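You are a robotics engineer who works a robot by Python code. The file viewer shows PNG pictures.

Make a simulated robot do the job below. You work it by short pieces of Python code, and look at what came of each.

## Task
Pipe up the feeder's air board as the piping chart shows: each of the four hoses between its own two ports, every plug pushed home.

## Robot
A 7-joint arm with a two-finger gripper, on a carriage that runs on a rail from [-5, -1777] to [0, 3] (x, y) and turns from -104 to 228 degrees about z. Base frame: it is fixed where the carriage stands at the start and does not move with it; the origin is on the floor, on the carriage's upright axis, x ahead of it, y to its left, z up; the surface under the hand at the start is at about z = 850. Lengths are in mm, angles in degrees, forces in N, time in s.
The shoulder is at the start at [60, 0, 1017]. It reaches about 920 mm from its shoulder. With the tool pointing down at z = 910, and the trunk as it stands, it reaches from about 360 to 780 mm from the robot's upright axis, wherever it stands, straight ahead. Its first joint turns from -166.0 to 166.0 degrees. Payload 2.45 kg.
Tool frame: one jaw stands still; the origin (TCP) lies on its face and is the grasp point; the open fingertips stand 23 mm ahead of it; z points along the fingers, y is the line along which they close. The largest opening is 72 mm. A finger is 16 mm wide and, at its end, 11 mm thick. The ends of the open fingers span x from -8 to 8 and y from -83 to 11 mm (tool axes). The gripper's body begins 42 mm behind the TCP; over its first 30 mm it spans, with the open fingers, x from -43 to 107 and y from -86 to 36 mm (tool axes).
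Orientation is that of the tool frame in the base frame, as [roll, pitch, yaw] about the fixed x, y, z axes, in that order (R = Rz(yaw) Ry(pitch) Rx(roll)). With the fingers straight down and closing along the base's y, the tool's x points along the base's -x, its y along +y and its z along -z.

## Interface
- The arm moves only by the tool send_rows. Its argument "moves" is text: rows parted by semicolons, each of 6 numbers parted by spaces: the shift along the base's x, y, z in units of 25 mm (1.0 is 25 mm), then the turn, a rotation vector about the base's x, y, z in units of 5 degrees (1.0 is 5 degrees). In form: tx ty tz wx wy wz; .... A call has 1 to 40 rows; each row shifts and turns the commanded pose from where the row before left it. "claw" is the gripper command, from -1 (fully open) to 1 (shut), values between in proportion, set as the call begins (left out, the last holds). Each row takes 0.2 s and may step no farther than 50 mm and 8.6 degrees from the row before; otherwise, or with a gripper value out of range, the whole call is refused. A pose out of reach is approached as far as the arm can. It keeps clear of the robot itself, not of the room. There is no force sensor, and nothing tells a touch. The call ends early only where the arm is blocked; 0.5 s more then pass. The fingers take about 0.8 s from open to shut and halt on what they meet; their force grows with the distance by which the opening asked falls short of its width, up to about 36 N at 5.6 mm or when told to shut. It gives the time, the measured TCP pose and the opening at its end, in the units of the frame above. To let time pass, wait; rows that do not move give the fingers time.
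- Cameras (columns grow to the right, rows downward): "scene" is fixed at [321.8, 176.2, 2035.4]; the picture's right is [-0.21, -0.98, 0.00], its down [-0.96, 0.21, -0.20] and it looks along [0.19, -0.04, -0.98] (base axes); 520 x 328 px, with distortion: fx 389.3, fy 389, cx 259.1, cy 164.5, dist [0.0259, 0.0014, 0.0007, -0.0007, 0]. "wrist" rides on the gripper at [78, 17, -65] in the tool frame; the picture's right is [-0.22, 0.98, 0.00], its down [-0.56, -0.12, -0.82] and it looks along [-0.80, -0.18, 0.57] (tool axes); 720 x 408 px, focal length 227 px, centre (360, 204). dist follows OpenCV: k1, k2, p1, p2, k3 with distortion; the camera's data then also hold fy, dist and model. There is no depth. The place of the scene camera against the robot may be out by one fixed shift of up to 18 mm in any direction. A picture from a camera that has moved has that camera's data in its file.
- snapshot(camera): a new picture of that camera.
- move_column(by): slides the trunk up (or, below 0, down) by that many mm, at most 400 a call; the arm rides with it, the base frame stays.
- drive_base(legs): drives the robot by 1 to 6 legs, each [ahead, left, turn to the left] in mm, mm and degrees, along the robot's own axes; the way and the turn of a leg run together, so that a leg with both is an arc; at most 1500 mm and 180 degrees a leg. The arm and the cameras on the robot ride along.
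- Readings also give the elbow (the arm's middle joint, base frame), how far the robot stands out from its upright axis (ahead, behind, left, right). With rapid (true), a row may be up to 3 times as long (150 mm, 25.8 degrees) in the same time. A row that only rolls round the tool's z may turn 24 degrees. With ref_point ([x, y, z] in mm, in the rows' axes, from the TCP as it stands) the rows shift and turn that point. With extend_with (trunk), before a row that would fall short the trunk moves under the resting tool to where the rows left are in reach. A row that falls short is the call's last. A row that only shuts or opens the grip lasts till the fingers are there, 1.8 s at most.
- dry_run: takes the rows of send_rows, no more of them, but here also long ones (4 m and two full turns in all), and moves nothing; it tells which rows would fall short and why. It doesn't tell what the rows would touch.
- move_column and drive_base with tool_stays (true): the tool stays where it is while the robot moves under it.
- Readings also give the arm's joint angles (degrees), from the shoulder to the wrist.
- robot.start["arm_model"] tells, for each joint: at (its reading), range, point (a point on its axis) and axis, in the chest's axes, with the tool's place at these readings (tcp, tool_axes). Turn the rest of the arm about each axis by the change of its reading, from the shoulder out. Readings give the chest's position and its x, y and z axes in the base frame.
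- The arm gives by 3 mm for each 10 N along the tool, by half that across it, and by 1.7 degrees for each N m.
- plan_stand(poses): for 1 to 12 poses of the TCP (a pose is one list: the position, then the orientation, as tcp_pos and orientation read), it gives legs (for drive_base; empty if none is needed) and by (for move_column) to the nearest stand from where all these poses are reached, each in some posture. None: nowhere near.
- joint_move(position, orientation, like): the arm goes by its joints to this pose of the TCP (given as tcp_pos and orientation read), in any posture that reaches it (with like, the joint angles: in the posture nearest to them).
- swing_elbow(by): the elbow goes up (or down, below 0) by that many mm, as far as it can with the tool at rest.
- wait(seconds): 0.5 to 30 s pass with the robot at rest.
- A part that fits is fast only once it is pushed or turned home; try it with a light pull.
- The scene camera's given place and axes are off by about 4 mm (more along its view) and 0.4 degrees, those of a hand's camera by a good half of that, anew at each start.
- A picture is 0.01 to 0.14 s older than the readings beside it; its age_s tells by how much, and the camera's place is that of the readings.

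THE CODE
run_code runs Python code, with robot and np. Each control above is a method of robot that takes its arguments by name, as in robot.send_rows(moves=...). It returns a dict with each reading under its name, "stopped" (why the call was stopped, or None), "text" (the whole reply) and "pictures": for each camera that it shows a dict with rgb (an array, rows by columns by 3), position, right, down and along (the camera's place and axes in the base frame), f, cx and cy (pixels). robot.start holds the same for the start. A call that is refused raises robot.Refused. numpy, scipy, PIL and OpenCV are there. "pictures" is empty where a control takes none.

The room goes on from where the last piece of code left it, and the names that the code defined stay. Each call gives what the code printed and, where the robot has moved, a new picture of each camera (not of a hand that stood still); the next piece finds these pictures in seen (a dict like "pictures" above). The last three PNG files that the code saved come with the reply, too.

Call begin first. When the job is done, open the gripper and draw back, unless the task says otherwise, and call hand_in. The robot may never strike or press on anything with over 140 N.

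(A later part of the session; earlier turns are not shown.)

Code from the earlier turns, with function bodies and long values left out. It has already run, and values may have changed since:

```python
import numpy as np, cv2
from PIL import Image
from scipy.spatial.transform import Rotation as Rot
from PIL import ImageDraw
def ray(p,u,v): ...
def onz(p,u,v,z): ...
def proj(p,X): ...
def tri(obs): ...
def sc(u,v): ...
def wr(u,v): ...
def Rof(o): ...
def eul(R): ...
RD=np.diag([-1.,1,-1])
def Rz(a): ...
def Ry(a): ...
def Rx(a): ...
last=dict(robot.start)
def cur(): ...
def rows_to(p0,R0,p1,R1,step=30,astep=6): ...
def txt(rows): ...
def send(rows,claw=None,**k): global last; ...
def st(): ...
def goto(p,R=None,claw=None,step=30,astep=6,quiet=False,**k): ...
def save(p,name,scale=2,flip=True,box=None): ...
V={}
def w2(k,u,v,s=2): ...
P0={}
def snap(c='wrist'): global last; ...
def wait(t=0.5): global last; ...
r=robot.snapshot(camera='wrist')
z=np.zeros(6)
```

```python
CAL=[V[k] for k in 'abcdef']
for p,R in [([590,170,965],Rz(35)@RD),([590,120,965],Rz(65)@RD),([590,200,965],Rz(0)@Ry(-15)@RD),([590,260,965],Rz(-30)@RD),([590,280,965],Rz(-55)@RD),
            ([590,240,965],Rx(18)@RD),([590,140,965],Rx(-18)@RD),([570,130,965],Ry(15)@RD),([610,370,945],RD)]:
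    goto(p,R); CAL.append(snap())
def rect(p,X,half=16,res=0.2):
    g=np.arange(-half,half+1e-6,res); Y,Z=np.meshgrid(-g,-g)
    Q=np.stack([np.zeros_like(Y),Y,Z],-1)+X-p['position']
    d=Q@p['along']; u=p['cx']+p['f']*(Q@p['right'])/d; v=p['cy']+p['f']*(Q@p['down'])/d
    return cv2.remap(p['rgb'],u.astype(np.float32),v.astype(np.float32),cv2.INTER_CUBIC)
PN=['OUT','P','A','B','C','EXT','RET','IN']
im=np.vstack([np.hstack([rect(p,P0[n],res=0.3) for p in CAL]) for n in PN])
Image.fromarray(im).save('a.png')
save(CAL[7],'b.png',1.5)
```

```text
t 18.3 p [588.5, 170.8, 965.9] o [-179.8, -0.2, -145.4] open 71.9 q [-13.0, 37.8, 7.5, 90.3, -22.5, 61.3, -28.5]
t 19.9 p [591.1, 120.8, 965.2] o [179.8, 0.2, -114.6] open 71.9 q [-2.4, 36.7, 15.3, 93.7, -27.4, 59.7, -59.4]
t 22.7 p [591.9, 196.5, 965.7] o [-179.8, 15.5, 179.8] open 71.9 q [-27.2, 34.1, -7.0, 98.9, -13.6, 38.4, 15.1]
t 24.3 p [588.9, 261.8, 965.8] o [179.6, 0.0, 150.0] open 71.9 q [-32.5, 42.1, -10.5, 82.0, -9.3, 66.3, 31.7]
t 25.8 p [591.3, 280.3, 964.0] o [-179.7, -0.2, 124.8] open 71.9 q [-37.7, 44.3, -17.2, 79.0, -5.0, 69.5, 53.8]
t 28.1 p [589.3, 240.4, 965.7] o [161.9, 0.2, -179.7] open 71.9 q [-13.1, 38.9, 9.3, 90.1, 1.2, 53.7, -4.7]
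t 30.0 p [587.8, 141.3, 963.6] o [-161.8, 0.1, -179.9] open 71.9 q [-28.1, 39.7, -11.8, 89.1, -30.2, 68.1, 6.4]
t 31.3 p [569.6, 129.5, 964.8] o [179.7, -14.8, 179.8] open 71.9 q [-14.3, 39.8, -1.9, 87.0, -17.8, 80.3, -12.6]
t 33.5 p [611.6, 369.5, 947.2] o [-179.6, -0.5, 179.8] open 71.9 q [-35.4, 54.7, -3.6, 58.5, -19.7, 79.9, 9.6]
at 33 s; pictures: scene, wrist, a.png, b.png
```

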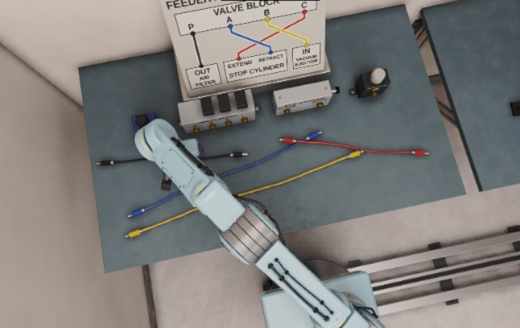

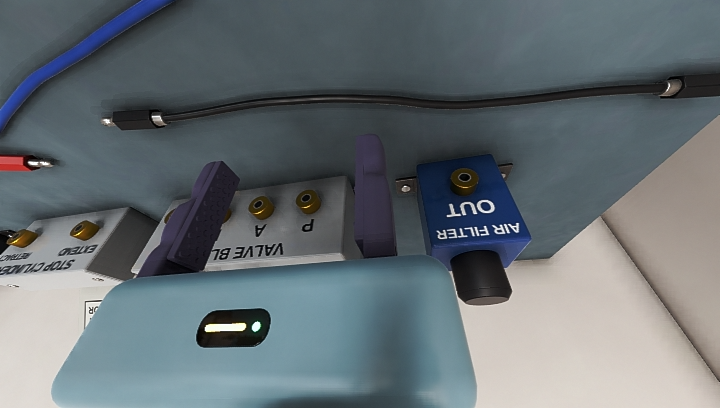

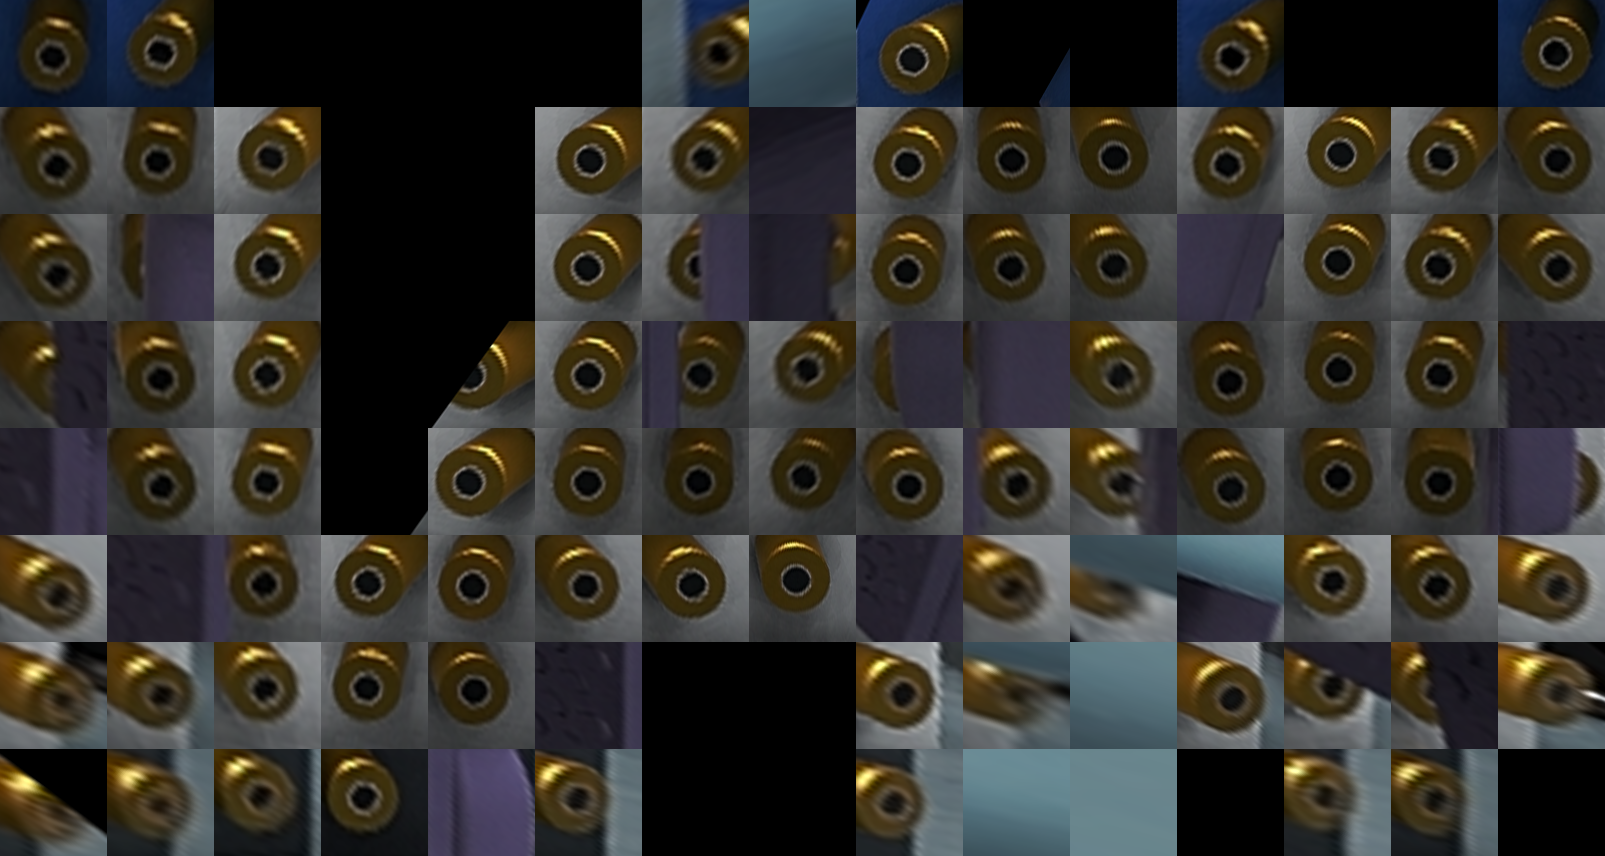

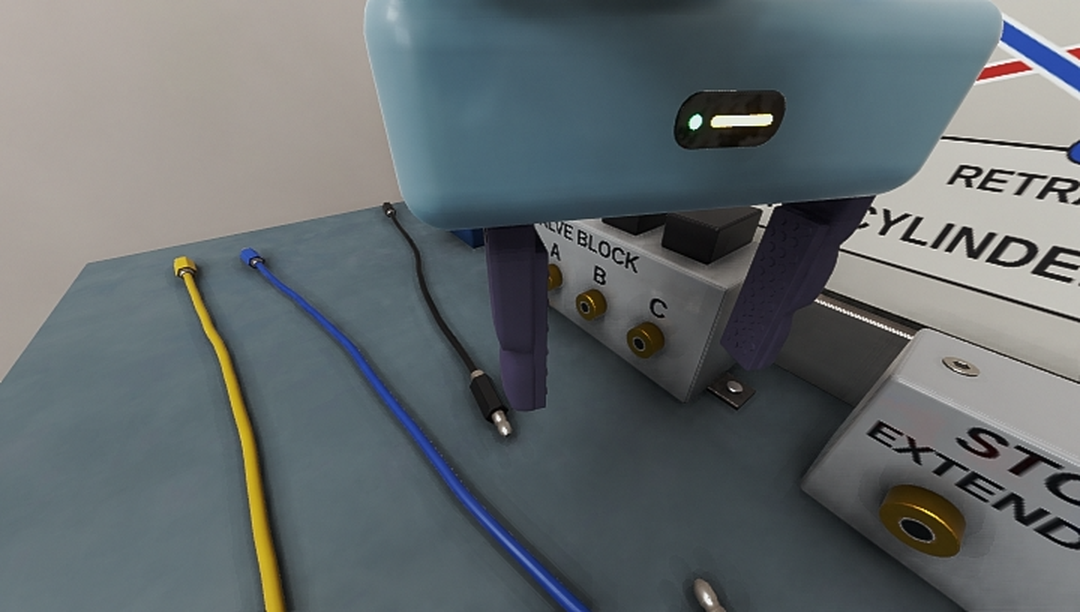

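```python
from scipy.optimize import least_squares
RES=0.2
g=np.arange(-7.6,7.61,RES); rr=np.hypot(*np.meshgrid(g,g))
def mktpl(sig):
    T=np.zeros(rr.shape+(3,),np.float32); T[:]=(70,50,12); T[rr<4.8]=(125,112,100); T[rr<3.9]=(14,14,14)
    return cv2.GaussianBlur(T,(0,0),sig/RES,borderType=cv2.BORDER_REPLICATE)
def detect(p,X,half=13):
    dist=(X-p['position'])@p['along']
    if dist<20: return None
    uv=proj(p,X)
    if not(8<uv[0]<712 and 8<uv[1]<400): return None
    I=rect(p,X,half,RES).astype(np.float32)
    T=mktpl(max(0.3,0.45*dist/p['f']))
    M=cv2.matchTemplate(I,T,cv2.TM_CCOEFF_NORMED)
    j,i=np.unravel_index(M.argmax(),M.shape)
    if not(0<i<M.shape[1]-1 and 0<j<M.shape[0]-1): return None
    di=.5*(M[j,i-1]-M[j,i+1])/(M[j,i-1]-2*M[j,i]+M[j,i+1]); dj=.5*(M[j-1,i]-M[j+1,i])/(M[j-1,i]-2*M[j,i]+M[j+1,i])
    c=(M.shape[0]-1)/2
    Xn=X+np.array([0,-(i+di-c)*RES,-(j+dj-c)*RES])
    return proj(p,Xn),float(M.max())
OBS=[]
for k,p in enumerate(CAL):
    line=[]
    for n in PN:
        d=detect(p,P0[n])
        line.append('%s %.2f'%(n,d[1]) if d else '-')
        if d and d[1]>0.78: OBS.append((k,n,d[0]))
    print(k,line)
print(len(OBS))
def Rcam(p): 
    M=np.c_[p['right'],p['down'],p['along']]; U,_,Vt=np.linalg.svd(M); return U@Vt
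# nominal mount
Rm=Rot.from_matrix([p['tcp'][1].T@Rcam(p) for p in CAL]).mean().as_matrix()
tm=np.mean([p['tcp'][1].T@(p['position']-p['tcp'][0]) for p in CAL],0); print(Rm,tm)
print([np.round(Rot.from_matrix((p['tcp'][1]@Rm).T@Rcam(p)).as_rotvec(degrees=True),2).tolist() for p in CAL])
```

```text
0 ['OUT 0.88', 'P 0.85', 'A 0.83', 'B 0.22', 'C 0.16', 'EXT 0.60', 'RET 0.45', '-']
1 ['OUT 0.84', 'P 0.89', 'A 0.16', 'B 0.88', 'C 0.86', 'EXT 0.25', 'RET 0.67', 'IN 0.48']
2 ['-', 'P 0.84', 'A 0.83', 'B 0.85', 'C 0.90', 'EXT 0.87', 'RET 0.81', 'IN 0.74']
3 ['-', '-', '-', '-', '-', 'EXT 0.87', 'RET 0.91', 'IN 0.89']
4 ['-', '-', '-', '-', 'C 0.89', 'EXT 0.92', 'RET 0.93', '-']
5 ['-', 'P 0.88', 'A 0.88', 'B 0.90', 'C 0.93', 'EXT 0.92', 'RET 0.15', 'IN 0.76']
6 ['-', 'P 0.81', 'A 0.32', 'B 0.84', 'C 0.95', 'EXT 0.90', '-', '-']
7 ['OUT 0.04', '-', 'A 0.15', 'B 0.82', 'C 0.91', 'EXT 0.94', '-', '-']
8 ['OUT 0.88', 'P 0.92', 'A 0.93', 'B 0.16', 'C 0.94', 'EXT 0.16', 'RET 0.73', 'IN 0.66']
9 ['-', 'P 0.93', 'A 0.93', 'B 0.12', 'C 0.83', 'EXT 0.52', 'RET 0.31', '-']
10 ['-', 'P 0.93', 'A 0.90', 'B 0.83', 'C 0.71', 'EXT 0.29', '-', '-']
11 ['OUT 0.82', 'P 0.90', 'A 0.13', 'B 0.93', 'C 0.92', 'EXT 0.11', 'RET 0.76', '-']
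12 ['-', 'P 0.90', 'A 0.92', 'B 0.94', 'C 0.93', 'EXT 0.84', 'RET 0.60', 'IN 0.52']
13 ['-', 'P 0.85', 'A 0.88', 'B 0.91', 'C 0.93', 'EXT 0.86', 'RET 0.29', 'IN 0.65']
14 ['OUT 0.92', 'P 0.93', 'A 0.88', 'B 0.19', 'C 0.17', 'EXT 0.63', 'RET 0.57', '-']
58
[[-0.22 -0.56 -0.8 ]
 [ 0.98 -0.12 -0.18]
 [ 0.   -0.82  0.57]] [ 78.01  17.62 -64.74]
[[-0.05, -0.06, 0.12], [-0.11, 0.02, 0.07], [-0.18, 0.03, -0.05], [-0.02, 0.08, 0.08], [-0.0, -0.12, 0.05], [-0.11, -0.06, -0.01], [-0.06, 0.04, -0.01], [-0.01, 0.07, -0.1], [0.17, 0.09, -0.07], [0.1, -0.11, 0.04], [0.08, -0.02, 0.05], [0.06, -0.0, -0.05], [0.01, 0.02, 0.01], [0.16, -0.02, -0.14], [-0.05, 0.05, 0.01]]
at 33 s; pictures: none, as the robot has not moved
```

```python
tg=np.array([78.,17.3,-64.8])
def toolpose(p):
    R1=p['tcp'][1]; R2=Rcam(p)@Rm.T
    R=Rot.from_matrix([R1,R2]).mean().as_matrix()
    return (p['tcp'][0]+p['position']-R@tg)/2,R
def rv(w): return Rot.from_rotvec(np.array(w),degrees=True).as_matrix()
def mkcam(t,R,tc,Rc,f=226.9,rgb=None):
    M=R@Rc; return dict(position=t+R@tc,right=M[:,0],down=M[:,1],along=M[:,2],f=f,cx=CX,cy=CY,rgb=rgb,t=t,R=R)
CX,CY=359.5,203.5
def BA(CAL,OBS,freef=False):
    TP=[toolpose(p) for p in CAL]; K=len(CAL)
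    def unpack(x):
        tc=tg+x[:3]; Rc=Rm@rv(x[3:6]); f=226.9+x[6]
        P={n:P0[n]+x[7+3*i:10+3*i] for i,n in enumerate(PN)}
        d=x[31:].reshape(K,6)
        return tc,Rc,f,P,[mkcam(TP[k][0]+d[k,:3],rv(d[k,3:])@TP[k][1],tc,Rc,f,CAL[k]['rgb']) for k in range(K)],d
    def fun(x):
        tc,Rc,f,P,cams,d=unpack(x)
        return np.r_[np.concatenate([(proj(cams[k],P[n])-uv)/0.15 for k,n,uv in OBS]),(d[:,:3]/0.6).ravel(),(d[:,3:]/0.06).ravel(),x[:3]/2.5,x[3:6]/0.3,x[6]/(2 if freef else 0.03)]
    r=least_squares(fun,np.zeros(31+6*K))
    cov=np.linalg.inv(r.jac.T@r.jac); sd=np.sqrt(np.diag(cov))
    print('cost',2*r.cost,'n',len(r.fun)-len(r.x),'px rms',np.sqrt(np.mean(r.fun[:2*len(OBS)]**2))*0.15)
    print('mount',r.x[:7],'sd',sd[:7])
    out=unpack(r.x)
    for i,n in enumerate(PN): print(n,out[3][n],sd[7+3*i:10+3*i])
    print('pose resid sd',out[5].std(0))
    return out
BA(CAL,OBS,True)
tc,Rc,ff,P,cams,_=BA(CAL,OBS)
save(CAL[5],'a.png',6,box=(300,140,560,290))
```

```text
cost 25.631584748221844 n 92 px rms 0.03507891984485519
mount [-2.23  0.86 -1.22  0.06 -0.04 -0.08  0.19] sd [0.61 0.49 1.04 0.07 0.08 0.07 0.58]
OUT [692.08 440.77 886.75] [0.68 0.57 1.16]
P [691.49 300.75 886.79] [0.44 0.45 1.06]
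A [691.3  250.77 886.84] [0.41 0.46 1.05]
B [691.01 200.79 886.97] [0.41 0.46 1.05]
C [690.82 150.84 887.01] [0.41 0.45 1.05]
EXT [690.3   17.98 887.1 ] [0.54 0.46 1.06]
RET [689.59 -85.8  887.43] [0.77 0.53 1.14]
IN [ 679.37 -250.73  896.71] [8432434.69 6695704.61 8202386.66]
pose resid sd [0.34 0.39 0.24 0.03 0.01 0.02]
cost 25.735897557735637 n 92 px rms 0.035050927877503316
mount [-2.36  0.83 -1.15  0.06 -0.03 -0.08  0.  ] sd [0.47 0.47 1.01 0.07 0.08 0.07 0.03]
OUT [692.08 440.8  886.76] [0.68 0.56 1.16]
P [691.48 300.77 886.81] [0.44 0.45 1.05]
A [691.3  250.79 886.85] [0.41 0.45 1.04]
B [691.01 200.81 886.98] [0.41 0.46 1.05]
C [690.82 150.85 887.02] [0.41 0.45 1.05]
EXT [690.29  18.   887.12] [0.54 0.46 1.05]
RET [689.56 -85.78 887.46] [0.77 0.53 1.14]
IN [ 639.51 -219.05  935.5 ] [9909375.65 7872642.04 9641844.23]
pose resid sd [0.35 0.4  0.23 0.03 0.01 0.02]
at 33 s; pictures: a.png
```

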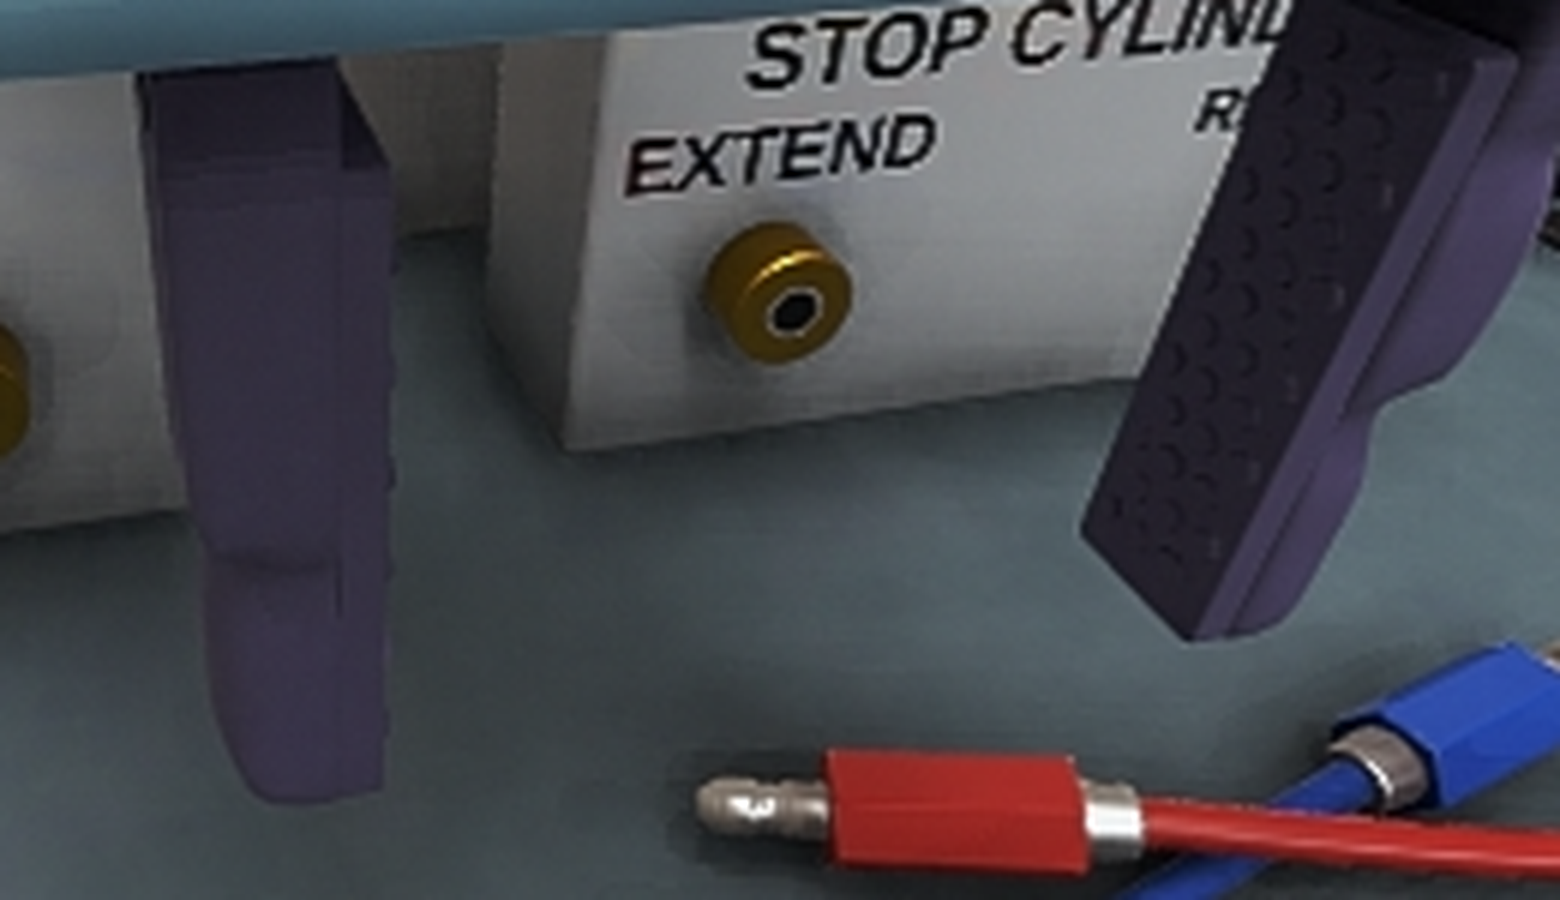

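```python
camT=mkcam(np.zeros(3),np.eye(3),tc,Rc)
def crop2px(u,v,s,box=(0,0)): return np.array([719-((u+.5)/s-.5+box[0]),407-((v+.5)/s-.5+box[1])])
def px2crop(uv,s,box=(0,0)): return np.array([(719-uv[0]-box[0]+.5)*s-.5,(407-uv[1]-box[1]+.5)*s-.5])
def onplane(p,uv,ax,val):
    o,d=ray(p,*uv); return o+d*(val-o[ax])/d[ax]
for X,c in [([-8,-72,23],(1081,533)),([8,-72,23],(1192,641)),([8,0,23],(383,788))]:
    print(X,px2crop(proj(camT,X),6,(300,140)),c,'z23:',onplane(camT,crop2px(*c,6,(300,140)),2,23),'y:',onplane(camT,crop2px(*c,6,(300,140)),1,X[1]))
def c2(k,u,v): return (cams[k],*crop2px(u,v,2))
for n,obs in {'vbTL':[(0,779,391),(1,506,424),(2,74,478)],'vbBL':[(0,775,496),(1,547,534),(2,198,592),(5,168,517)],'vbBR':[(1,861,482),(2,590,527),(4,332,499)],'cyBL':[(3,288,575),(4,492,478),(5,789,430)],'cyBR':[(3,632,520),(4,821,431)],
   'afBL':[(0,563,529),(1,296,575)],'IN':[(1,1311,391),(2,1115,424),(3,889,452),(5,1294,330)],'solA':[(0,884,340),(2,234,408),(5,206,243)]}.items():
    print(n,*tri([c2(*o) for o in obs]))
def topview(c,cen,z,half=40,res=0.1,yaw=0):
    g=np.arange(-half,half+1e-6,res); B,A=np.meshgrid(-g,-g)
    Q=np.stack([A,B,np.zeros_like(A)],-1)@Rz(yaw).T+[cen[0],cen[1],z]-c['position']
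    d=Q@c['along']; u=c['cx']+c['f']*(Q@c['right'])/d; v=c['cy']+c['f']*(Q@c['down'])/d
    return cv2.remap(c['rgb'],u.astype(np.float32),v.astype(np.float32),cv2.INTER_CUBIC)
ks=[1,2,5,6,7,8,9,10,11,12,13,14]
ims=[topview(cams[k],(600,187),859,40,0.2) for k in ks]
Image.fromarray(np.vstack([np.hstack(ims[i:i+4]) for i in (0,4,8)])).save('a.png')
```

```text
[-8, -72, 23] [1066.32  533.55] (1081, 533) z23: [ -7.76 -73.47  23.  ] y: [ -6.43 -72.    21.58]
[8, -72, 23] [1179.87  650.13] (1192, 641) z23: [  7.26 -73.85  23.  ] y: [  8.64 -72.    21.22]
[8, 0, 23] [394.67 793.36] (383, 788) z23: [ 7.29  0.79 23.  ] y: [ 4.19  0.   27.03]
vbTL [707.15 335.24 939.19] [array([-0.1, -0. ]), array([0.2, 0.2]), array([-0.2, -0.2])]
vbBL [703.54 332.18 853.8 ] [array([-0.1, -0. ]), array([0.3, 0.1]), array([-0.5, -0.2]), array([0.3, 0.1])]
vbBR [703.  116.5 854.1] [array([0.4, 0.2]), array([-0.8, -0.1]), array([ 1. , -0.2])]
cyBL [703.91  48.73 852.77] [array([-0.1,  0.1]), array([0.1, 0.4]), array([-0.1, -0.4])]
cyBR [ 700.44 -118.19  855.25] [array([0., 0.]), array([-0., -0.])]
afBL [709.07 475.92 848.97] [array([-0. , -0.4]), array([-0. ,  0.4])]
IN [ 688.07 -258.07  888.16] [array([0.2, 0.1]), array([0. , 0.4]), array([ 0.1, -0.2]), array([-0.4, -0.4])]
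solA [717.11 266.3  961.23] [array([-0.1,  0.5]), array([ 0.3, -0.2]), array([-0.5, -0.7])]
at 33 s; pictures: a.png
```

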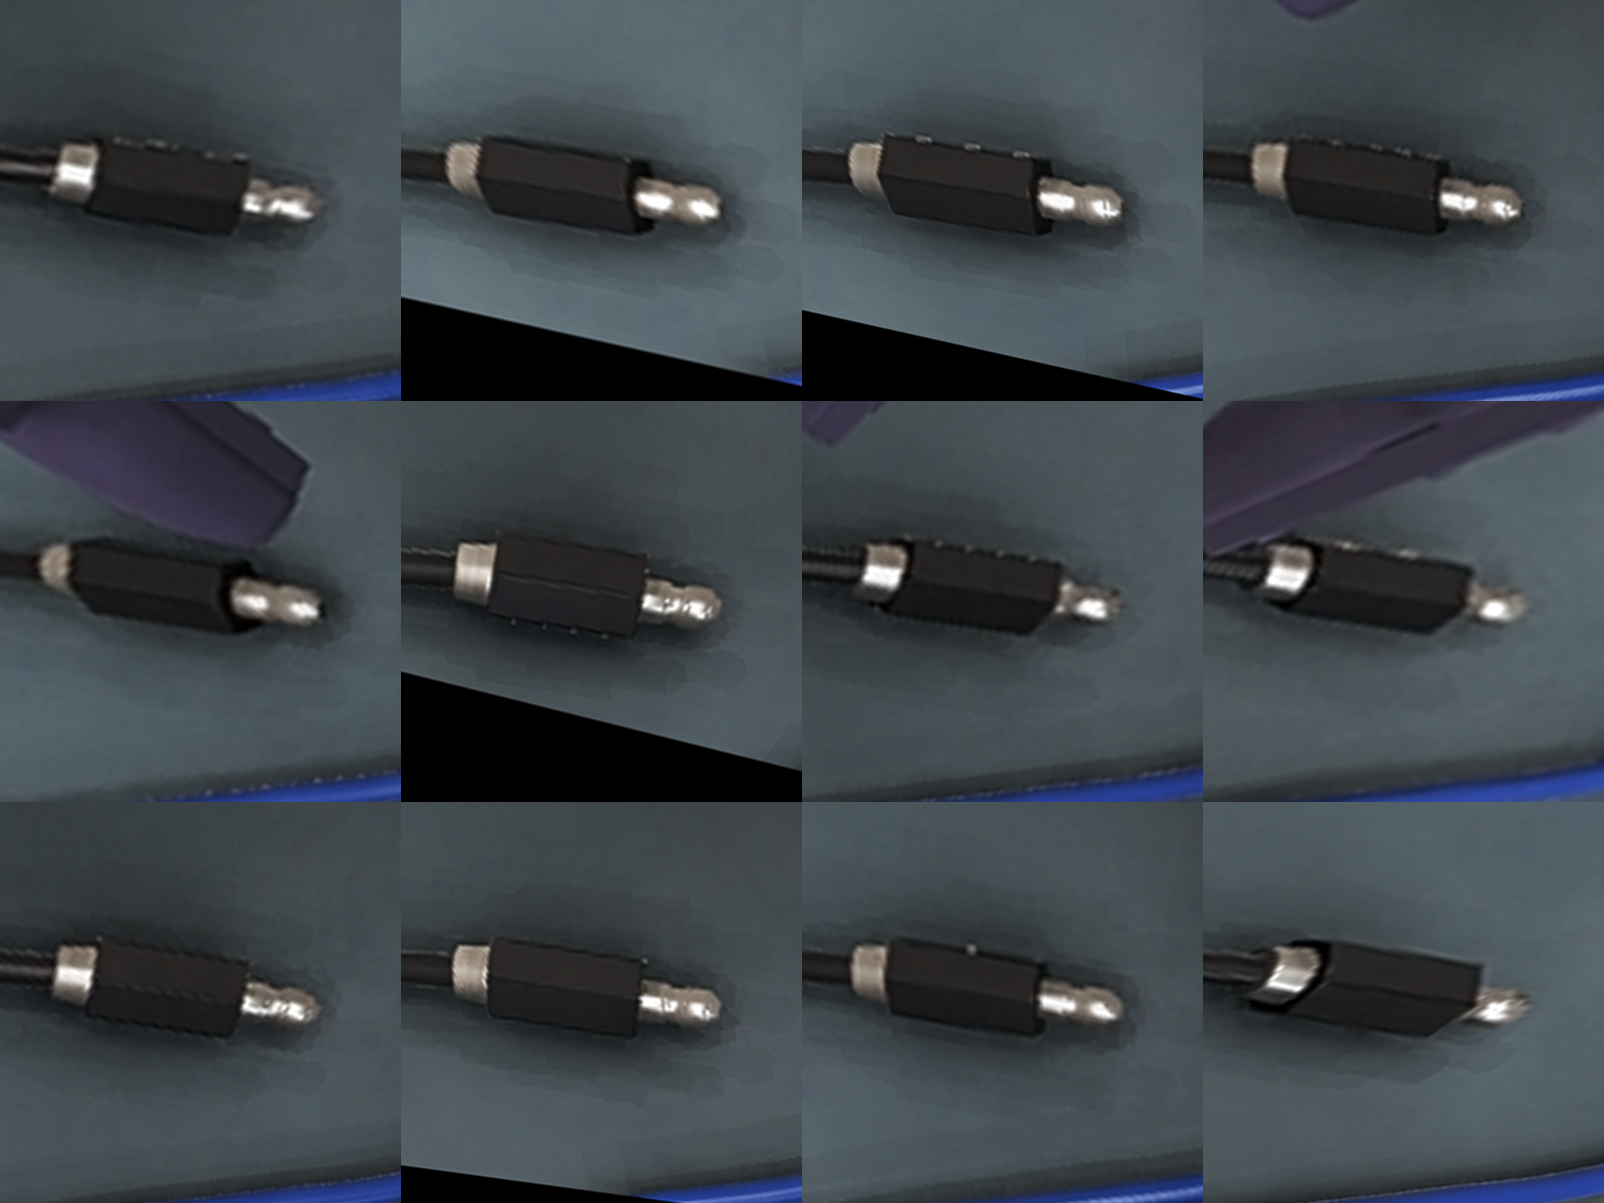

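```python
P['IN']=np.array([688.8,-258.3,887.6])
def loc(p,names=None,thr=0.8,verbose=False):
    t,R=toolpose(p); c=mkcam(t,R,tc,Rc,226.9,p['rgb']); ob=[]
    for n in (names or PN):
        d=detect(c,P[n])
        if d and d[1]>thr: ob.append((n,d[0]))
    if ob:
        def fun(x):
            cc=mkcam(t+x[:3],rv(x[3:])@R,tc,Rc)
            return np.r_[np.concatenate([(proj(cc,P[n])-uv)/0.12 for n,uv in ob]),x[:3]/0.6,x[3:]/0.06]
        r=least_squares(fun,np.zeros(6)); x=r.x
        c=mkcam(t+x[:3],rv(x[3:])@R,tc,Rc,226.9,p['rgb'])
        if verbose: print('loc',[n for n,_ in ob],'corr',x[:3],'cost %.1f'%(2*r.cost))
    c['n']=[n for n,_ in ob]
    return c
def look(verbose=False): return loc(snap(),verbose=verbose)
def dev(R,R0=RD): return Rot.from_matrix(R@R0.T).as_rotvec(degrees=True)
goto([610,130,945],RD,claw=0.1)
c=look(True); t0=c['t']; print(c['t'],dev(c['R']))
acc=np.zeros(3)
for d in [(0,0,0),(0,0,.5),(0,0,.5),(0,0,.5),(0,0,.5),(0,0,-1),(0,0,-1),(0,1,0),(0,1,0),(0,-1,0),(0,-1,0),(2,0,0),(2,0,0),(-4,0,0),(0,0,10),(0,0,-10)]:
    send([np.r_[np.array(d)/25,0,0,0]]); acc+=d; c=look(); print(d,'cmd',acc,'got',c['t']-t0,dev(c['R']),last['clock'])
def dry(p,R,frm=None):
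    p0,R0=frm or cur()
    r=robot.dry_run(moves=txt(rows_to(p0,R0,p,R,60,12))); print(r['text'])
dry([673,448,904],Ry(-10)@RD); dry([673,448,904],Ry(-20)@RD)
```

```text
t 35.5 p [609.9, 128.2, 942.0] o [179.7, 0.2, -179.6] open 32.1 q [-14.4, 40.1, -2.2, 90.0, -13.4, 58.1, -4.6]
loc ['P', 'A', 'B', 'C'] corr [-0.28 -0.24  0.67] cost 2.5
[609.49 127.72 942.31] [ 0.34 -0.2   0.42]
(0, 0, 0) cmd [0. 0. 0.] got [0.08 0.03 0.11] [ 0.25 -0.2   0.4 ] 35.7
(0, 0, 0.5) cmd [0.  0.  0.5] got [-0.17  0.28  1.1 ] [ 0.21 -0.19  0.34] 36.2
(0, 0, 0.5) cmd [0. 0. 1.] got [0.24 1.25 1.16] [ 0.22 -0.17  0.39] 36.6
(0, 0, 0.5) cmd [0.  0.  1.5] got [-0.02  1.35  2.13] [ 0.2  -0.19  0.33] 37.0
(0, 0, 0.5) cmd [0. 0. 2.] got [0.31 2.39 2.2 ] [ 0.22 -0.2   0.37] 37.6
(0, 0, -1) cmd [0. 0. 1.] got [0.41 2.31 1.17] [ 0.24 -0.16  0.39] 38.1
(0, 0, -1) cmd [0. 0. 0.] got [0.37 2.32 1.11] [ 0.25 -0.16  0.38] 38.4
(0, 1, 0) cmd [0. 1. 0.] got [1.63 3.12 1.11] [ 0.24 -0.19  0.38] 38.9
(0, 1, 0) cmd [0. 2. 0.] got [0.54 4.57 2.2 ] [ 0.22 -0.23  0.38] 39.4
(0, -1, 0) cmd [0. 1. 0.] got [0.6  4.42 1.19] [ 0.23 -0.2   0.36] 39.9
(0, -1, 0) cmd [0. 0. 0.] got [0.85 2.87 1.26] [ 0.22 -0.17  0.39] 40.5
(2, 0, 0) cmd [2. 0. 0.] got [3.58 2.38 1.48] [ 0.23 -0.21  0.38] 41.1
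(2, 0, 0) cmd [4. 0. 0.] got [4.76 2.05 1.52] [ 0.27 -0.22  0.41] 41.4
(-4, 0, 0) cmd [0. 0. 0.] got [1.16 1.74 1.49] [ 0.22 -0.22  0.36] 42.1
(0, 0, 10) cmd [ 0.  0. 10.] got [ 1.44  2.84 10.82] [ 0.2  -0.14  0.38] 42.8
(0, 0, -10) cmd [0. 0. 0.] got [0.91 2.29 0.64] [ 0.25 -0.17  0.38] 43.4
would fall short: row 6 (row 6: the arm is stretched; short by 4.0 mm and 0.0 degrees; the last pose is in reach with the trunk moved by 50.0 mm; with extend_with the robot looks for a place from which the rows are in reach)
every row is in reach
at 43 s; pictures: scene, wrist
```

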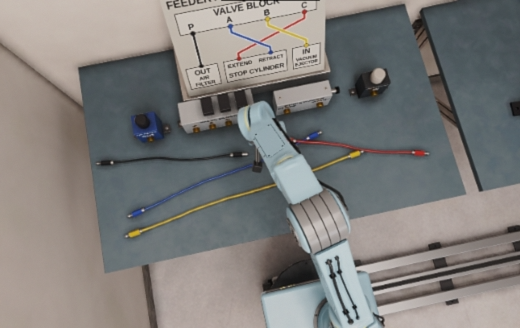

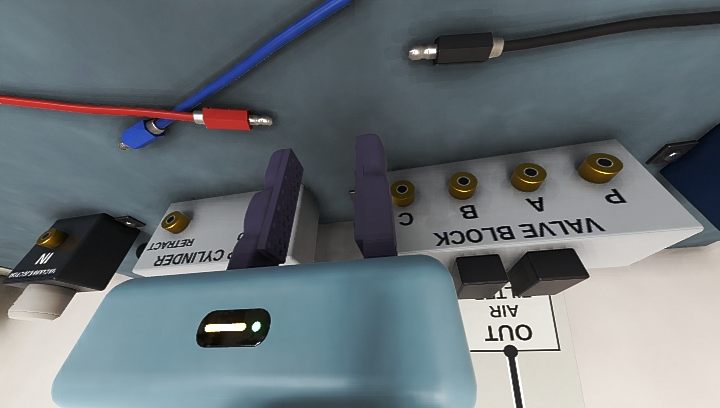

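```python
C=[np.array([610.4,130.,943.5]),rv([.23,-.19,.38])@RD]
def mv(p,R=None,claw=None,step=30,astep=6,quiet=True,pad=0):
    if R is None: R=C[1]
    p=np.array(p,float)
    r=send(rows_to(C[0],C[1],p,R,step,astep)+[np.zeros(6)]*pad,claw)
    if r['stopped']: C[0],C[1]=cur(); st()
    else:
        C[0],C[1]=p,R
        if not quiet: st()
    return r
def path(wps,step=20,astep=5,claw=None):
    rows=[];p0,R0=C
    for p,R in wps:
        rows+=rows_to(p0,R0,p,R,step,astep); p0,R0=np.array(p,float),R
    r=send(rows,claw)
    if r['stopped']: C[0],C[1]=cur()
    else: C[0],C[1]=p0,R0
    st(); return r
def drypath(wps):
    rows=[];p0,R0=C
    for p,R in wps:
        rows+=rows_to(p0,R0,p,R,80,15); p0,R0=np.array(p,float),R
    t=robot.dry_run(moves=txt(rows))['text']; print('dry:',t); return 'every row is in reach' in t
def clawfor(w): return 1-w/36
def RT(th,al=10): return Rz(th)@Ry(-al)@RD
# plug frame: origin at the hex's front face centre, x toward the tip
def pluglines(F,Rp,roll=0):
    L=[]; a=np.radians(np.arange(7)*60+roll); b=np.radians(np.arange(0,361,15))
    ring=lambda x,r,a: np.c_[np.full(len(a),x),r*np.cos(a),r*np.sin(a)]
    h0,h1=ring(0,8.08,a),ring(-30,8.08,a)
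    L+=[h0,h1]+[np.array([h0[i],h1[i]]) for i in range(6)]
    L+=[ring(-37.5,5.5,b),ring(12,3.75,b),np.array([[0,0,0],[16,0,0]])]
    return [F+l@Rp.T for l in L]
def overlay(c,lines,cen,half=(60,50),s=7,col=(0,255,0),pts=()):
    uv=px2crop(proj(c,cen),1); x0=int(np.clip(uv[0]-half[0],0,720-2*half[0])); y0=int(np.clip(uv[1]-half[1],0,408-2*half[1]))
    im=Image.fromarray(np.ascontiguousarray(c['rgb'][::-1,::-1])).crop((x0,y0,x0+2*half[0],y0+2*half[1])).resize((2*half[0]*s,2*half[1]*s),Image.BICUBIC)
    im=im.point(lambda v:255*(v/255)**0.7)
    d=ImageDraw.Draw(im)
    for l in lines: d.line([tuple(px2crop(proj(c,X),s,(x0,y0))) for X in l],fill=col,width=1)
    for X in pts:
        q=px2crop(proj(c,X),s,(x0,y0)); d.ellipse([q[0]-3,q[1]-3,q[0]+3,q[1]+3],outline=(255,0,255))
    im.info['box']=(x0,y0); return im
def hcat(ims,name):
    W=sum(i.width for i in ims);H=max(i.height for i in ims);o=Image.new('RGB',(W,H));x=0
    for i in ims:o.paste(i,(x,0));x+=i.width
    o.save(name)
GB=17.5; ZP=18.3; ZPL=859.
def grasp_pose(F,th,al=10,gap=0,up=0,zp=ZP,gb=GB):
    R=RT(th,al); G=np.array(F,float)-gb*Rz(th)[:,0]+[0,0,up]
    return G-R@np.array([0,-8-gap,zp]),R
F=np.array([600.5,178.4,ZPL]); th=-97.3
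p,R=grasp_pose(F,th,gap=6,up=45)
wps=[([570,170,960],RT(-40)),(p+[0,0,30],R),(p,R)]
if drypath(wps): path(wps,30,7)
c=look(True); print(c['t']-C[0],dev(c['R'],C[1]))
L=pluglines(F,Rz(th))
hcat([overlay(c,L,F-10*Rz(th)[:,0],(40,40),10),overlay(cams[5],L,F-10*Rz(th)[:,0],(60,40),8)],'a.png')
```

```text
dry: every row is in reach
t 47.1 p [616.2, 195.4, 921.8] o [-179.9, 10.0, 82.7] open 32.1 q [-40.7, 51.3, -33.3, 80.0, -0.4, 70.2, 85.0]
loc ['B'] corr [-0.23 -0.44  0.27] cost 0.9
[-1.07 -0.99  0.08] [-0.01  0.04 -0.05]
at 47 s; pictures: scene, wrist, a.png
```

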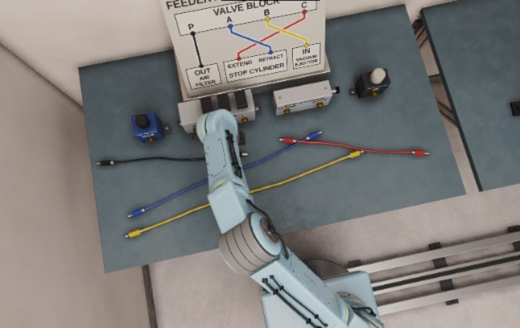

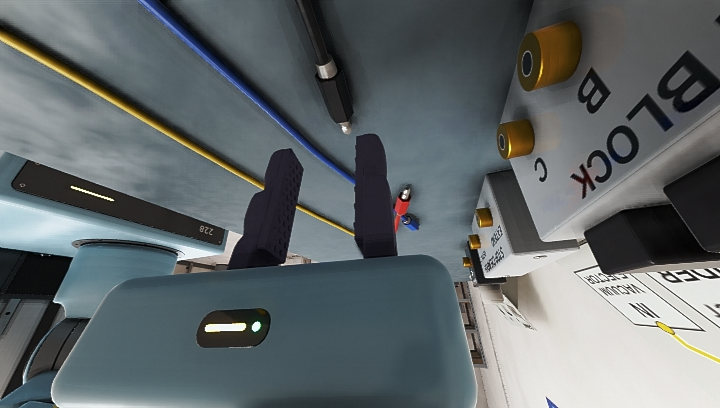

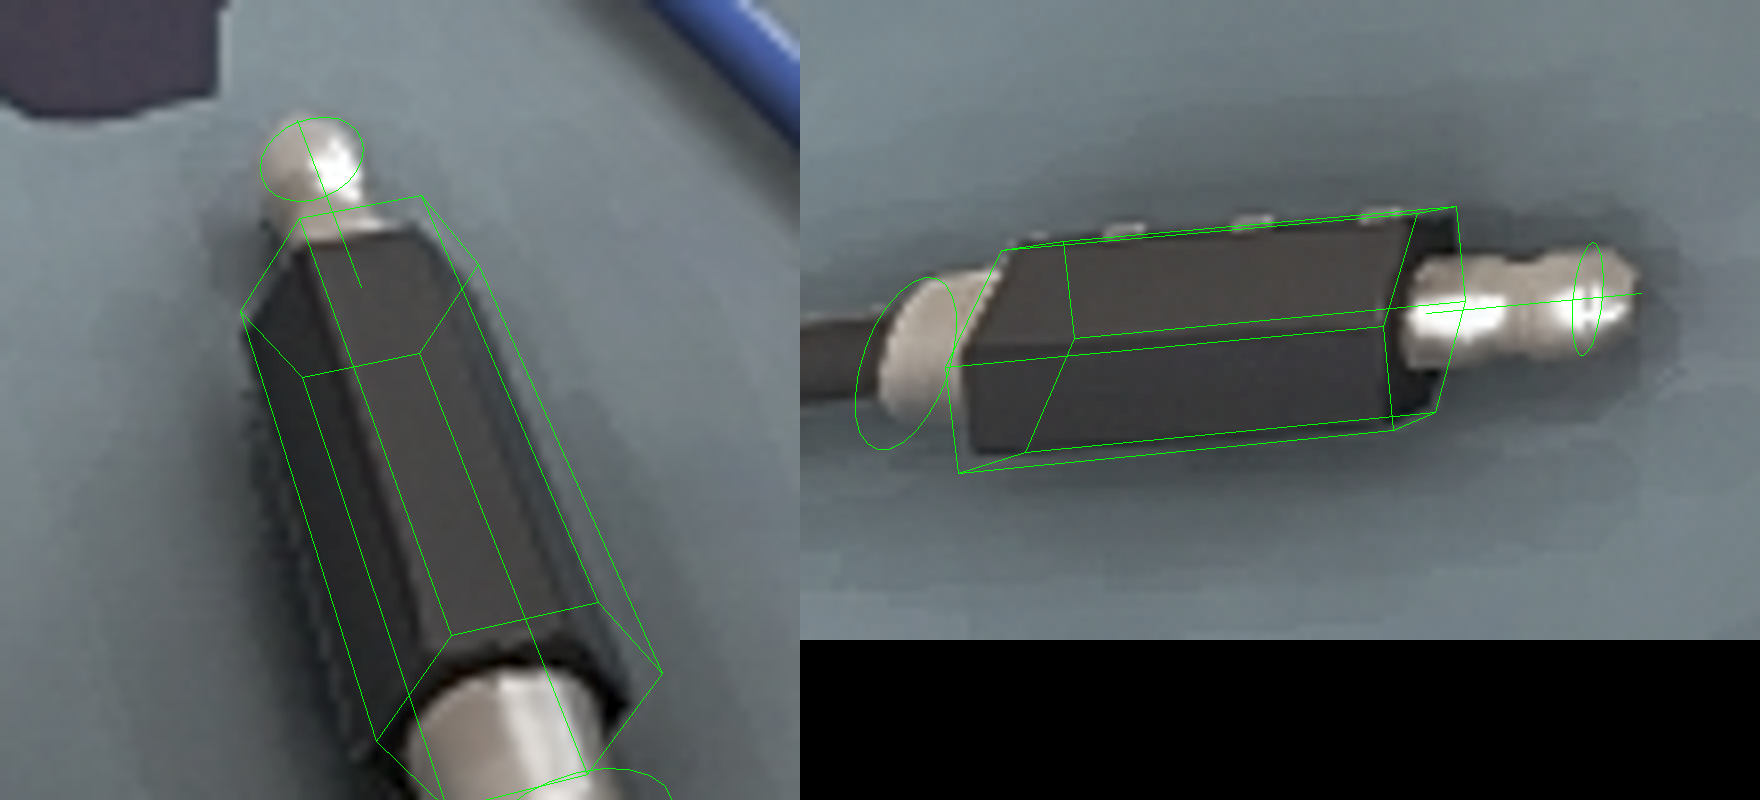

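```python
from scipy.ndimage import map_coordinates
DIM=np.array([7.5,30,3.7,15.5,5.2,7.])
def RP(x): return Rz(x[3])@Ry(-x[4])@Rx(x[5])   # yaw, pitch (nose up +), roll
def feats(D,cp):
    R,L,rt,Lt,rc,Lc=D; pts=[];tg_=[]
    a=np.radians(np.arange(7)*60); V_=np.c_[np.zeros(7),R*np.cos(a),R*np.sin(a)]; ex=np.array([1.,0,0])
    for i in range(6):
        for s_ in np.linspace(.08,.92,9): pts.append(V_[i]-s_*L*ex); tg_.append(ex)
        for x0 in (0,-L):
            for s_ in (.25,.5,.75): pts.append(V_[i]*(1-s_)+V_[i+1]*s_+x0*ex); tg_.append(V_[i+1]-V_[i])
    ph=np.arctan2(cp[2],cp[1]); dd=np.hypot(cp[1],cp[2])
    for r_,xs in ((rt,[1.5,3,4.5,Lt-5,Lt-4]),(rc,-L-np.linspace(.15,.85,4)*Lc)):
        for sg in (1,-1):
            b=ph+sg*np.arccos(min(r_/dd,1))
            for x0 in xs: pts.append([x0,r_*np.cos(b),r_*np.sin(b)]); tg_.append(ex)
    for b in ph+np.radians(np.linspace(-70,70,8)):
        pts.append([-L-Lc,rc*np.cos(b),rc*np.sin(b)]); tg_.append([0,-np.sin(b),np.cos(b)])
    cs=np.array([Lt-rt,0,0]); v=cp-cs; v=v/np.linalg.norm(v); e1=ex-v*(v@ex); e1/=np.linalg.norm(e1); e2=np.cross(v,e1)
    for b in np.radians(np.linspace(-75,75,9)):
        pts.append(cs+rt*(np.cos(b)*e1+np.sin(b)*e2)); tg_.append(-np.sin(b)*e1+np.cos(b)*e2)
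    return np.array(pts,float),np.array(tg_,float)
def inside(D,Q,m=0.08):
    R,L,rt,Lt,rc,Lc=D; a=np.radians(30+np.arange(6)*60); x=Q[...,0]; r=np.hypot(Q[...,1],Q[...,2])
    h=(Q[...,1:2]*np.cos(a)+Q[...,2:3]*np.sin(a)).max(-1)
    return ((h<R*.866-m)&(x<-m)&(x>-L+m))|((r<rt-m)&(x>-1)&(x<Lt-rt))|((r<rc-m)&(x<-L+1)&(x>-L-Lc+m))|((r<4)&(x<-L)&(x>-L-Lc-40))
def projN(c,X):
    q=X-c['position']; d=q@c['along']; return np.c_[c['cx']+c['f']*(q@c['right'])/d,c['cy']+c['f']*(q@c['down'])/d]
def fingers(c,Q,op):
    T=(Q-c['t'])@c['R']; x,y,z=T[...,0],T[...,1],T[...,2]
    return (np.abs(x)<8.8)&(z<23.6)&(((y>-0.3)&(y<15))|((y<-op+0.3)&(y>-op-15)))
def meas(c,x,D,rng=2.0,op=None):
    Rp=RP(x); cp=Rp.T@(c['position']-x[:3]); pts,tn=feats(D,cp)
    dirs=cp-pts; dirs/=np.linalg.norm(dirs,axis=1)[:,None]
    Q=pts[:,None]+dirs[:,None]*np.r_[np.arange(.5,8,.5),np.arange(8,70,1.5)][None,:,None]
    vis=~inside(D,Q).any(1)
    if op is not None: vis&=~fingers(c,Q@Rp.T+x[:3],op).any(1)
    W=pts@Rp.T+x[:3]; uv=projN(c,W); t=projN(c,W+0.05*tn@Rp.T)-uv; t/=np.linalg.norm(t,axis=1)[:,None]; n=np.c_[-t[:,1],t[:,0]]
    vis&=(uv[:,0]>4)&(uv[:,0]<715)&(uv[:,1]>4)&(uv[:,1]<403)
    ss=np.arange(-rng-.5,rng+.51,.1); I=c.setdefault('I',np.sqrt(c['rgb'].astype(float)+4)*16)
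    S=uv[:,None,None]+ss[None,:,None,None]*n[:,None,None]+np.array([-1,-.5,0,.5,1])[None,None,:,None]*t[:,None,None]
    pr=np.stack([map_coordinates(I[...,k],[S[...,1],S[...,0]],order=1,mode='nearest').mean(-1) for k in range(3)],-1)
    G=np.linalg.norm(pr[:,10:]-pr[:,:-10],axis=-1); s2=ss[5:-5]
    Gw=G*np.exp(-.5*(s2/(rng*1.0))**2); j=Gw.argmax(1); gm=G[np.arange(len(j)),j]
    off=np.array([ (lambda w:(w*s2).sum()/max(w.sum(),1e-9))(np.clip(G[i]-0.6*gm[i],0,None)*(np.abs(s2-s2[j[i]])<0.9)) for i in range(len(j))])
    ok=vis&(gm>9)&(j>0)&(j<len(s2)-1)
    return ok,n,uv+off[:,None]*n,np.minimum(gm/30,1)
def fitplug(cs,x0,D0=None,freeD=False,sig=(5,5,5,10,5,30),op=None,rngs=(3,2.5,2,1.5,1.2,1.2),verbose=True):
    D0=DIM if D0 is None else D0
    x0=np.array(x0,float); z0=np.r_[x0,D0]; z=z0.copy(); sg=np.r_[sig,[1 if freeD else 1e-3]*6]
    for rng in rngs:
        M=[meas(c,z[:6],z[6:],rng,op) for c in cs]
        def fun(z):
            Rp=RP(z); out=[]
            for c,(ok,n,q,w) in zip(cs,M):
                pts,_=feats(z[6:],Rp.T@(c['position']-z[:3])); e=((projN(c,pts@Rp.T+z[:3])-q)*n).sum(1)[ok]/0.4
                out.append(np.sign(e)*np.sqrt(np.log1p(e*e))*w[ok])
            return np.r_[np.concatenate(out),(z-z0)/sg]
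        r=least_squares(fun,z,x_scale=np.r_[1,1,1,2,2,5,np.ones(6)],max_nfev=15); z=r.x
    sd=np.sqrt(np.diag(np.linalg.inv(r.jac.T@r.jac)))
    if verbose: print('fit',z[:6],'sd',sd[:6],'n',[int(m[0].sum()) for m in M],'rms %.2f'%np.sqrt(2*r.cost/len(r.fun)),z[6:] if freeD else '')
    return z[:6],z[6:]
def pluglines(x,D=None):
    R,L,rt,Lt,rc,Lc=DIM if D is None else D
    a=np.radians(np.arange(7)*60); b=np.radians(np.arange(0,361,15))
    ring=lambda x,r,a: np.c_[np.full(len(a),x),r*np.cos(a),r*np.sin(a)]
    h0,h1=ring(0,R,a),ring(-L,R,a)
    Ls=[h0,h1]+[np.array([h0[i],h1[i]]) for i in range(6)]+[ring(-L-Lc,rc,b),ring(Lt-rt,rt,b),np.array([[0,0,0],[Lt,0,0]])]
    return [x[:3]+l@RP(x).T for l in Ls]
def show(cs,x,name='a.png',half=(45,45),s=8): hcat([overlay(c,pluglines(x),x[:3]-12*RP(x)[:,0],half,s) for c in cs],name)
cH=c
xb,D=fitplug([cH]+[cams[k] for k in (5,8,11,12,13,7)],[600.5,178.8,858,-97.3,0,0],freeD=True)
xr,D2=fitplug([cams[k] for k in (2,3,4,5,13)],[621,43,859,80,-4,0],freeD=True)
DIM=D
show([cH,cams[5]],xb); show([cams[4],cams[5]],xr,'b.png')
```

```text
fit [601.13 179.19 857.96 -98.97   0.42  -1.1 ] sd [0.04 0.06 0.07 0.1  0.17 0.36] n [86, 91, 83, 73, 82, 89, 91] rms 0.72 [ 7.86 29.56  3.49 15.65  4.76  7.31]
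fit [619.69  44.25 858.7   70.9   -5.19  59.61] sd [0.06 0.09 0.09 0.16 0.25 0.7 ] n [78, 56, 59, 58, 71] rms 0.70 [ 6.9  29.89  2.21 16.01  4.16  6.86]
at 47 s; pictures: a.png, b.png
```

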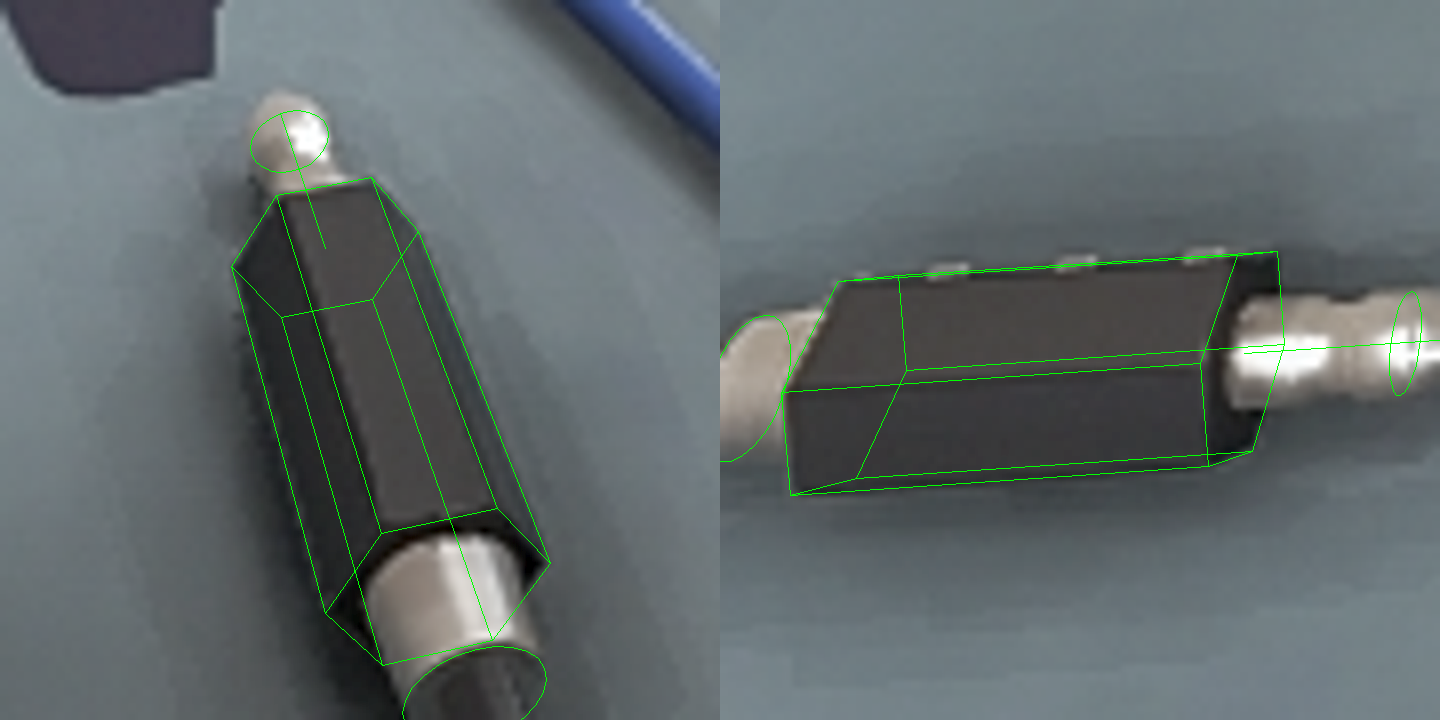

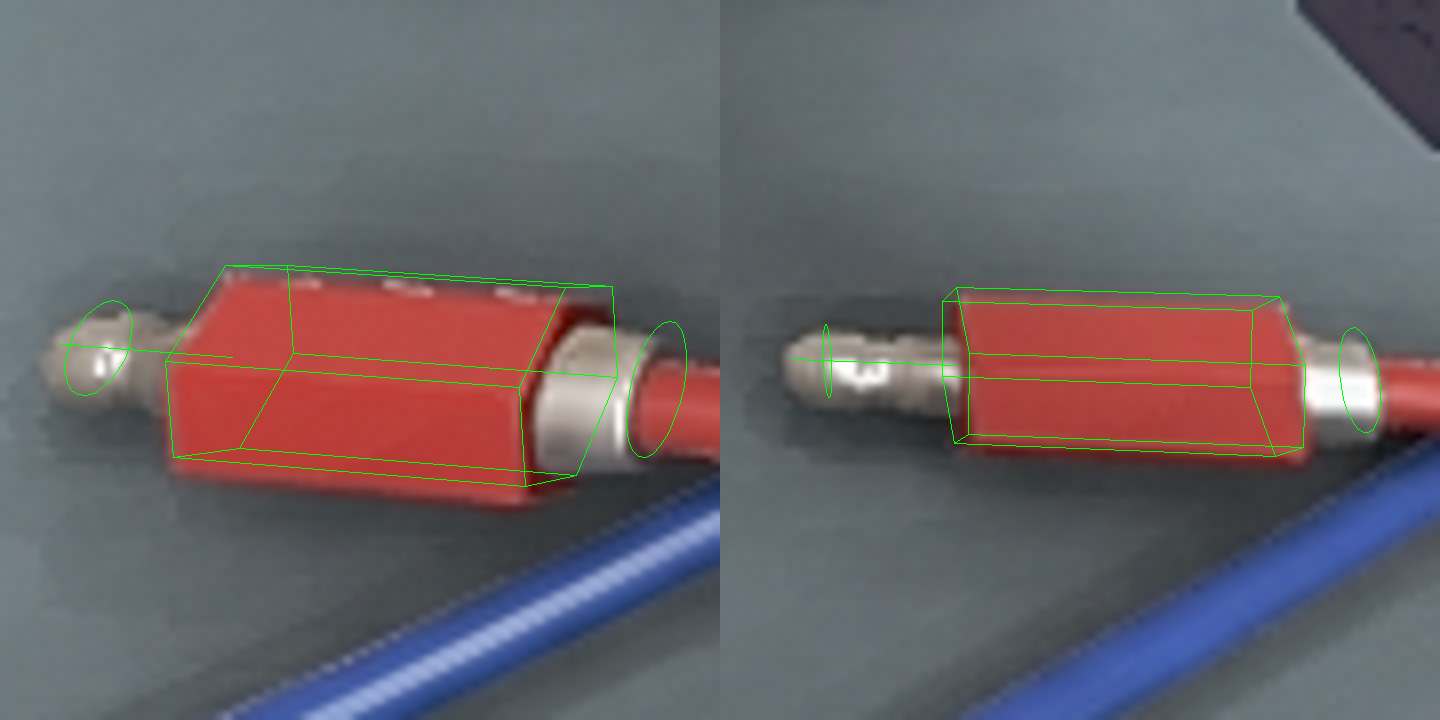

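```python
def prep(c):
    I=np.sqrt(c['rgb'].astype(float)+4)*16; y=I.mean(-1)
    c['I']=np.stack([y*1.3,(I[...,0]-y)*2,(I[...,2]-y)*2],-1)
_meas=meas
def meas(c,x,D,rng=2.0,op=None):
    if 'prepped' not in c: prep(c); c['prepped']=1
    return _meas(c,x,D,rng,op)
DIM=np.array([7.6,30,3.7,17,5.0,7.])
xr,D2=fitplug([cams[k] for k in (2,3,4,5,13)],[619,44.5,858,73,-5,0],freeD=True,sig=(3,3,3,5,5,5))
xu,D3=fitplug([cams[k] for k in (2,3,4,5,13)],[644,-48,858,-52,0,0],freeD=True,sig=(3,3,3,5,5,5),rngs=(5,4,3,2.5,2,1.5,1.2,1.2))
xb,D=fitplug([cH]+[cams[k] for k in (5,8,11,12,13,7)],[600.5,178.8,858,-97.3,0,0],freeD=True,sig=(3,3,3,5,5,5))
DIM=D2;show([cams[4],cams[5]],xr,'a.png',(50,35))
DIM=D3;show([cams[3],cams[4]],xu,'b.png',(50,35))
DIM=D;show([cH,cams[8]],xb,'c.png',(50,45))
```

```text
fit [619.07  44.33 857.83  70.64  -5.05   0.78] sd [0.06 0.07 0.08 0.11 0.18 0.44] n [82, 60, 89, 89, 90] rms 0.63 [ 8.06 29.9   3.39 16.17  4.77  6.88]
fit [644.46 -47.59 857.5  -52.86  13.21   0.98] sd [0.66 0.91 0.94 0.42 1.75 1.66] n [0, 12, 0, 23, 23] rms 0.72 [ 6.81 30.5   4.47 17.91  4.56  8.17]
fit [601.12 179.21 858.   -98.99   0.4   -0.29] sd [0.04 0.06 0.07 0.1  0.17 0.39] n [85, 91, 85, 76, 92, 88, 90] rms 0.68 [ 7.87 29.54  3.49 15.78  4.75  7.31]
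at 47 s; pictures: a.png, b.png, c.png
```

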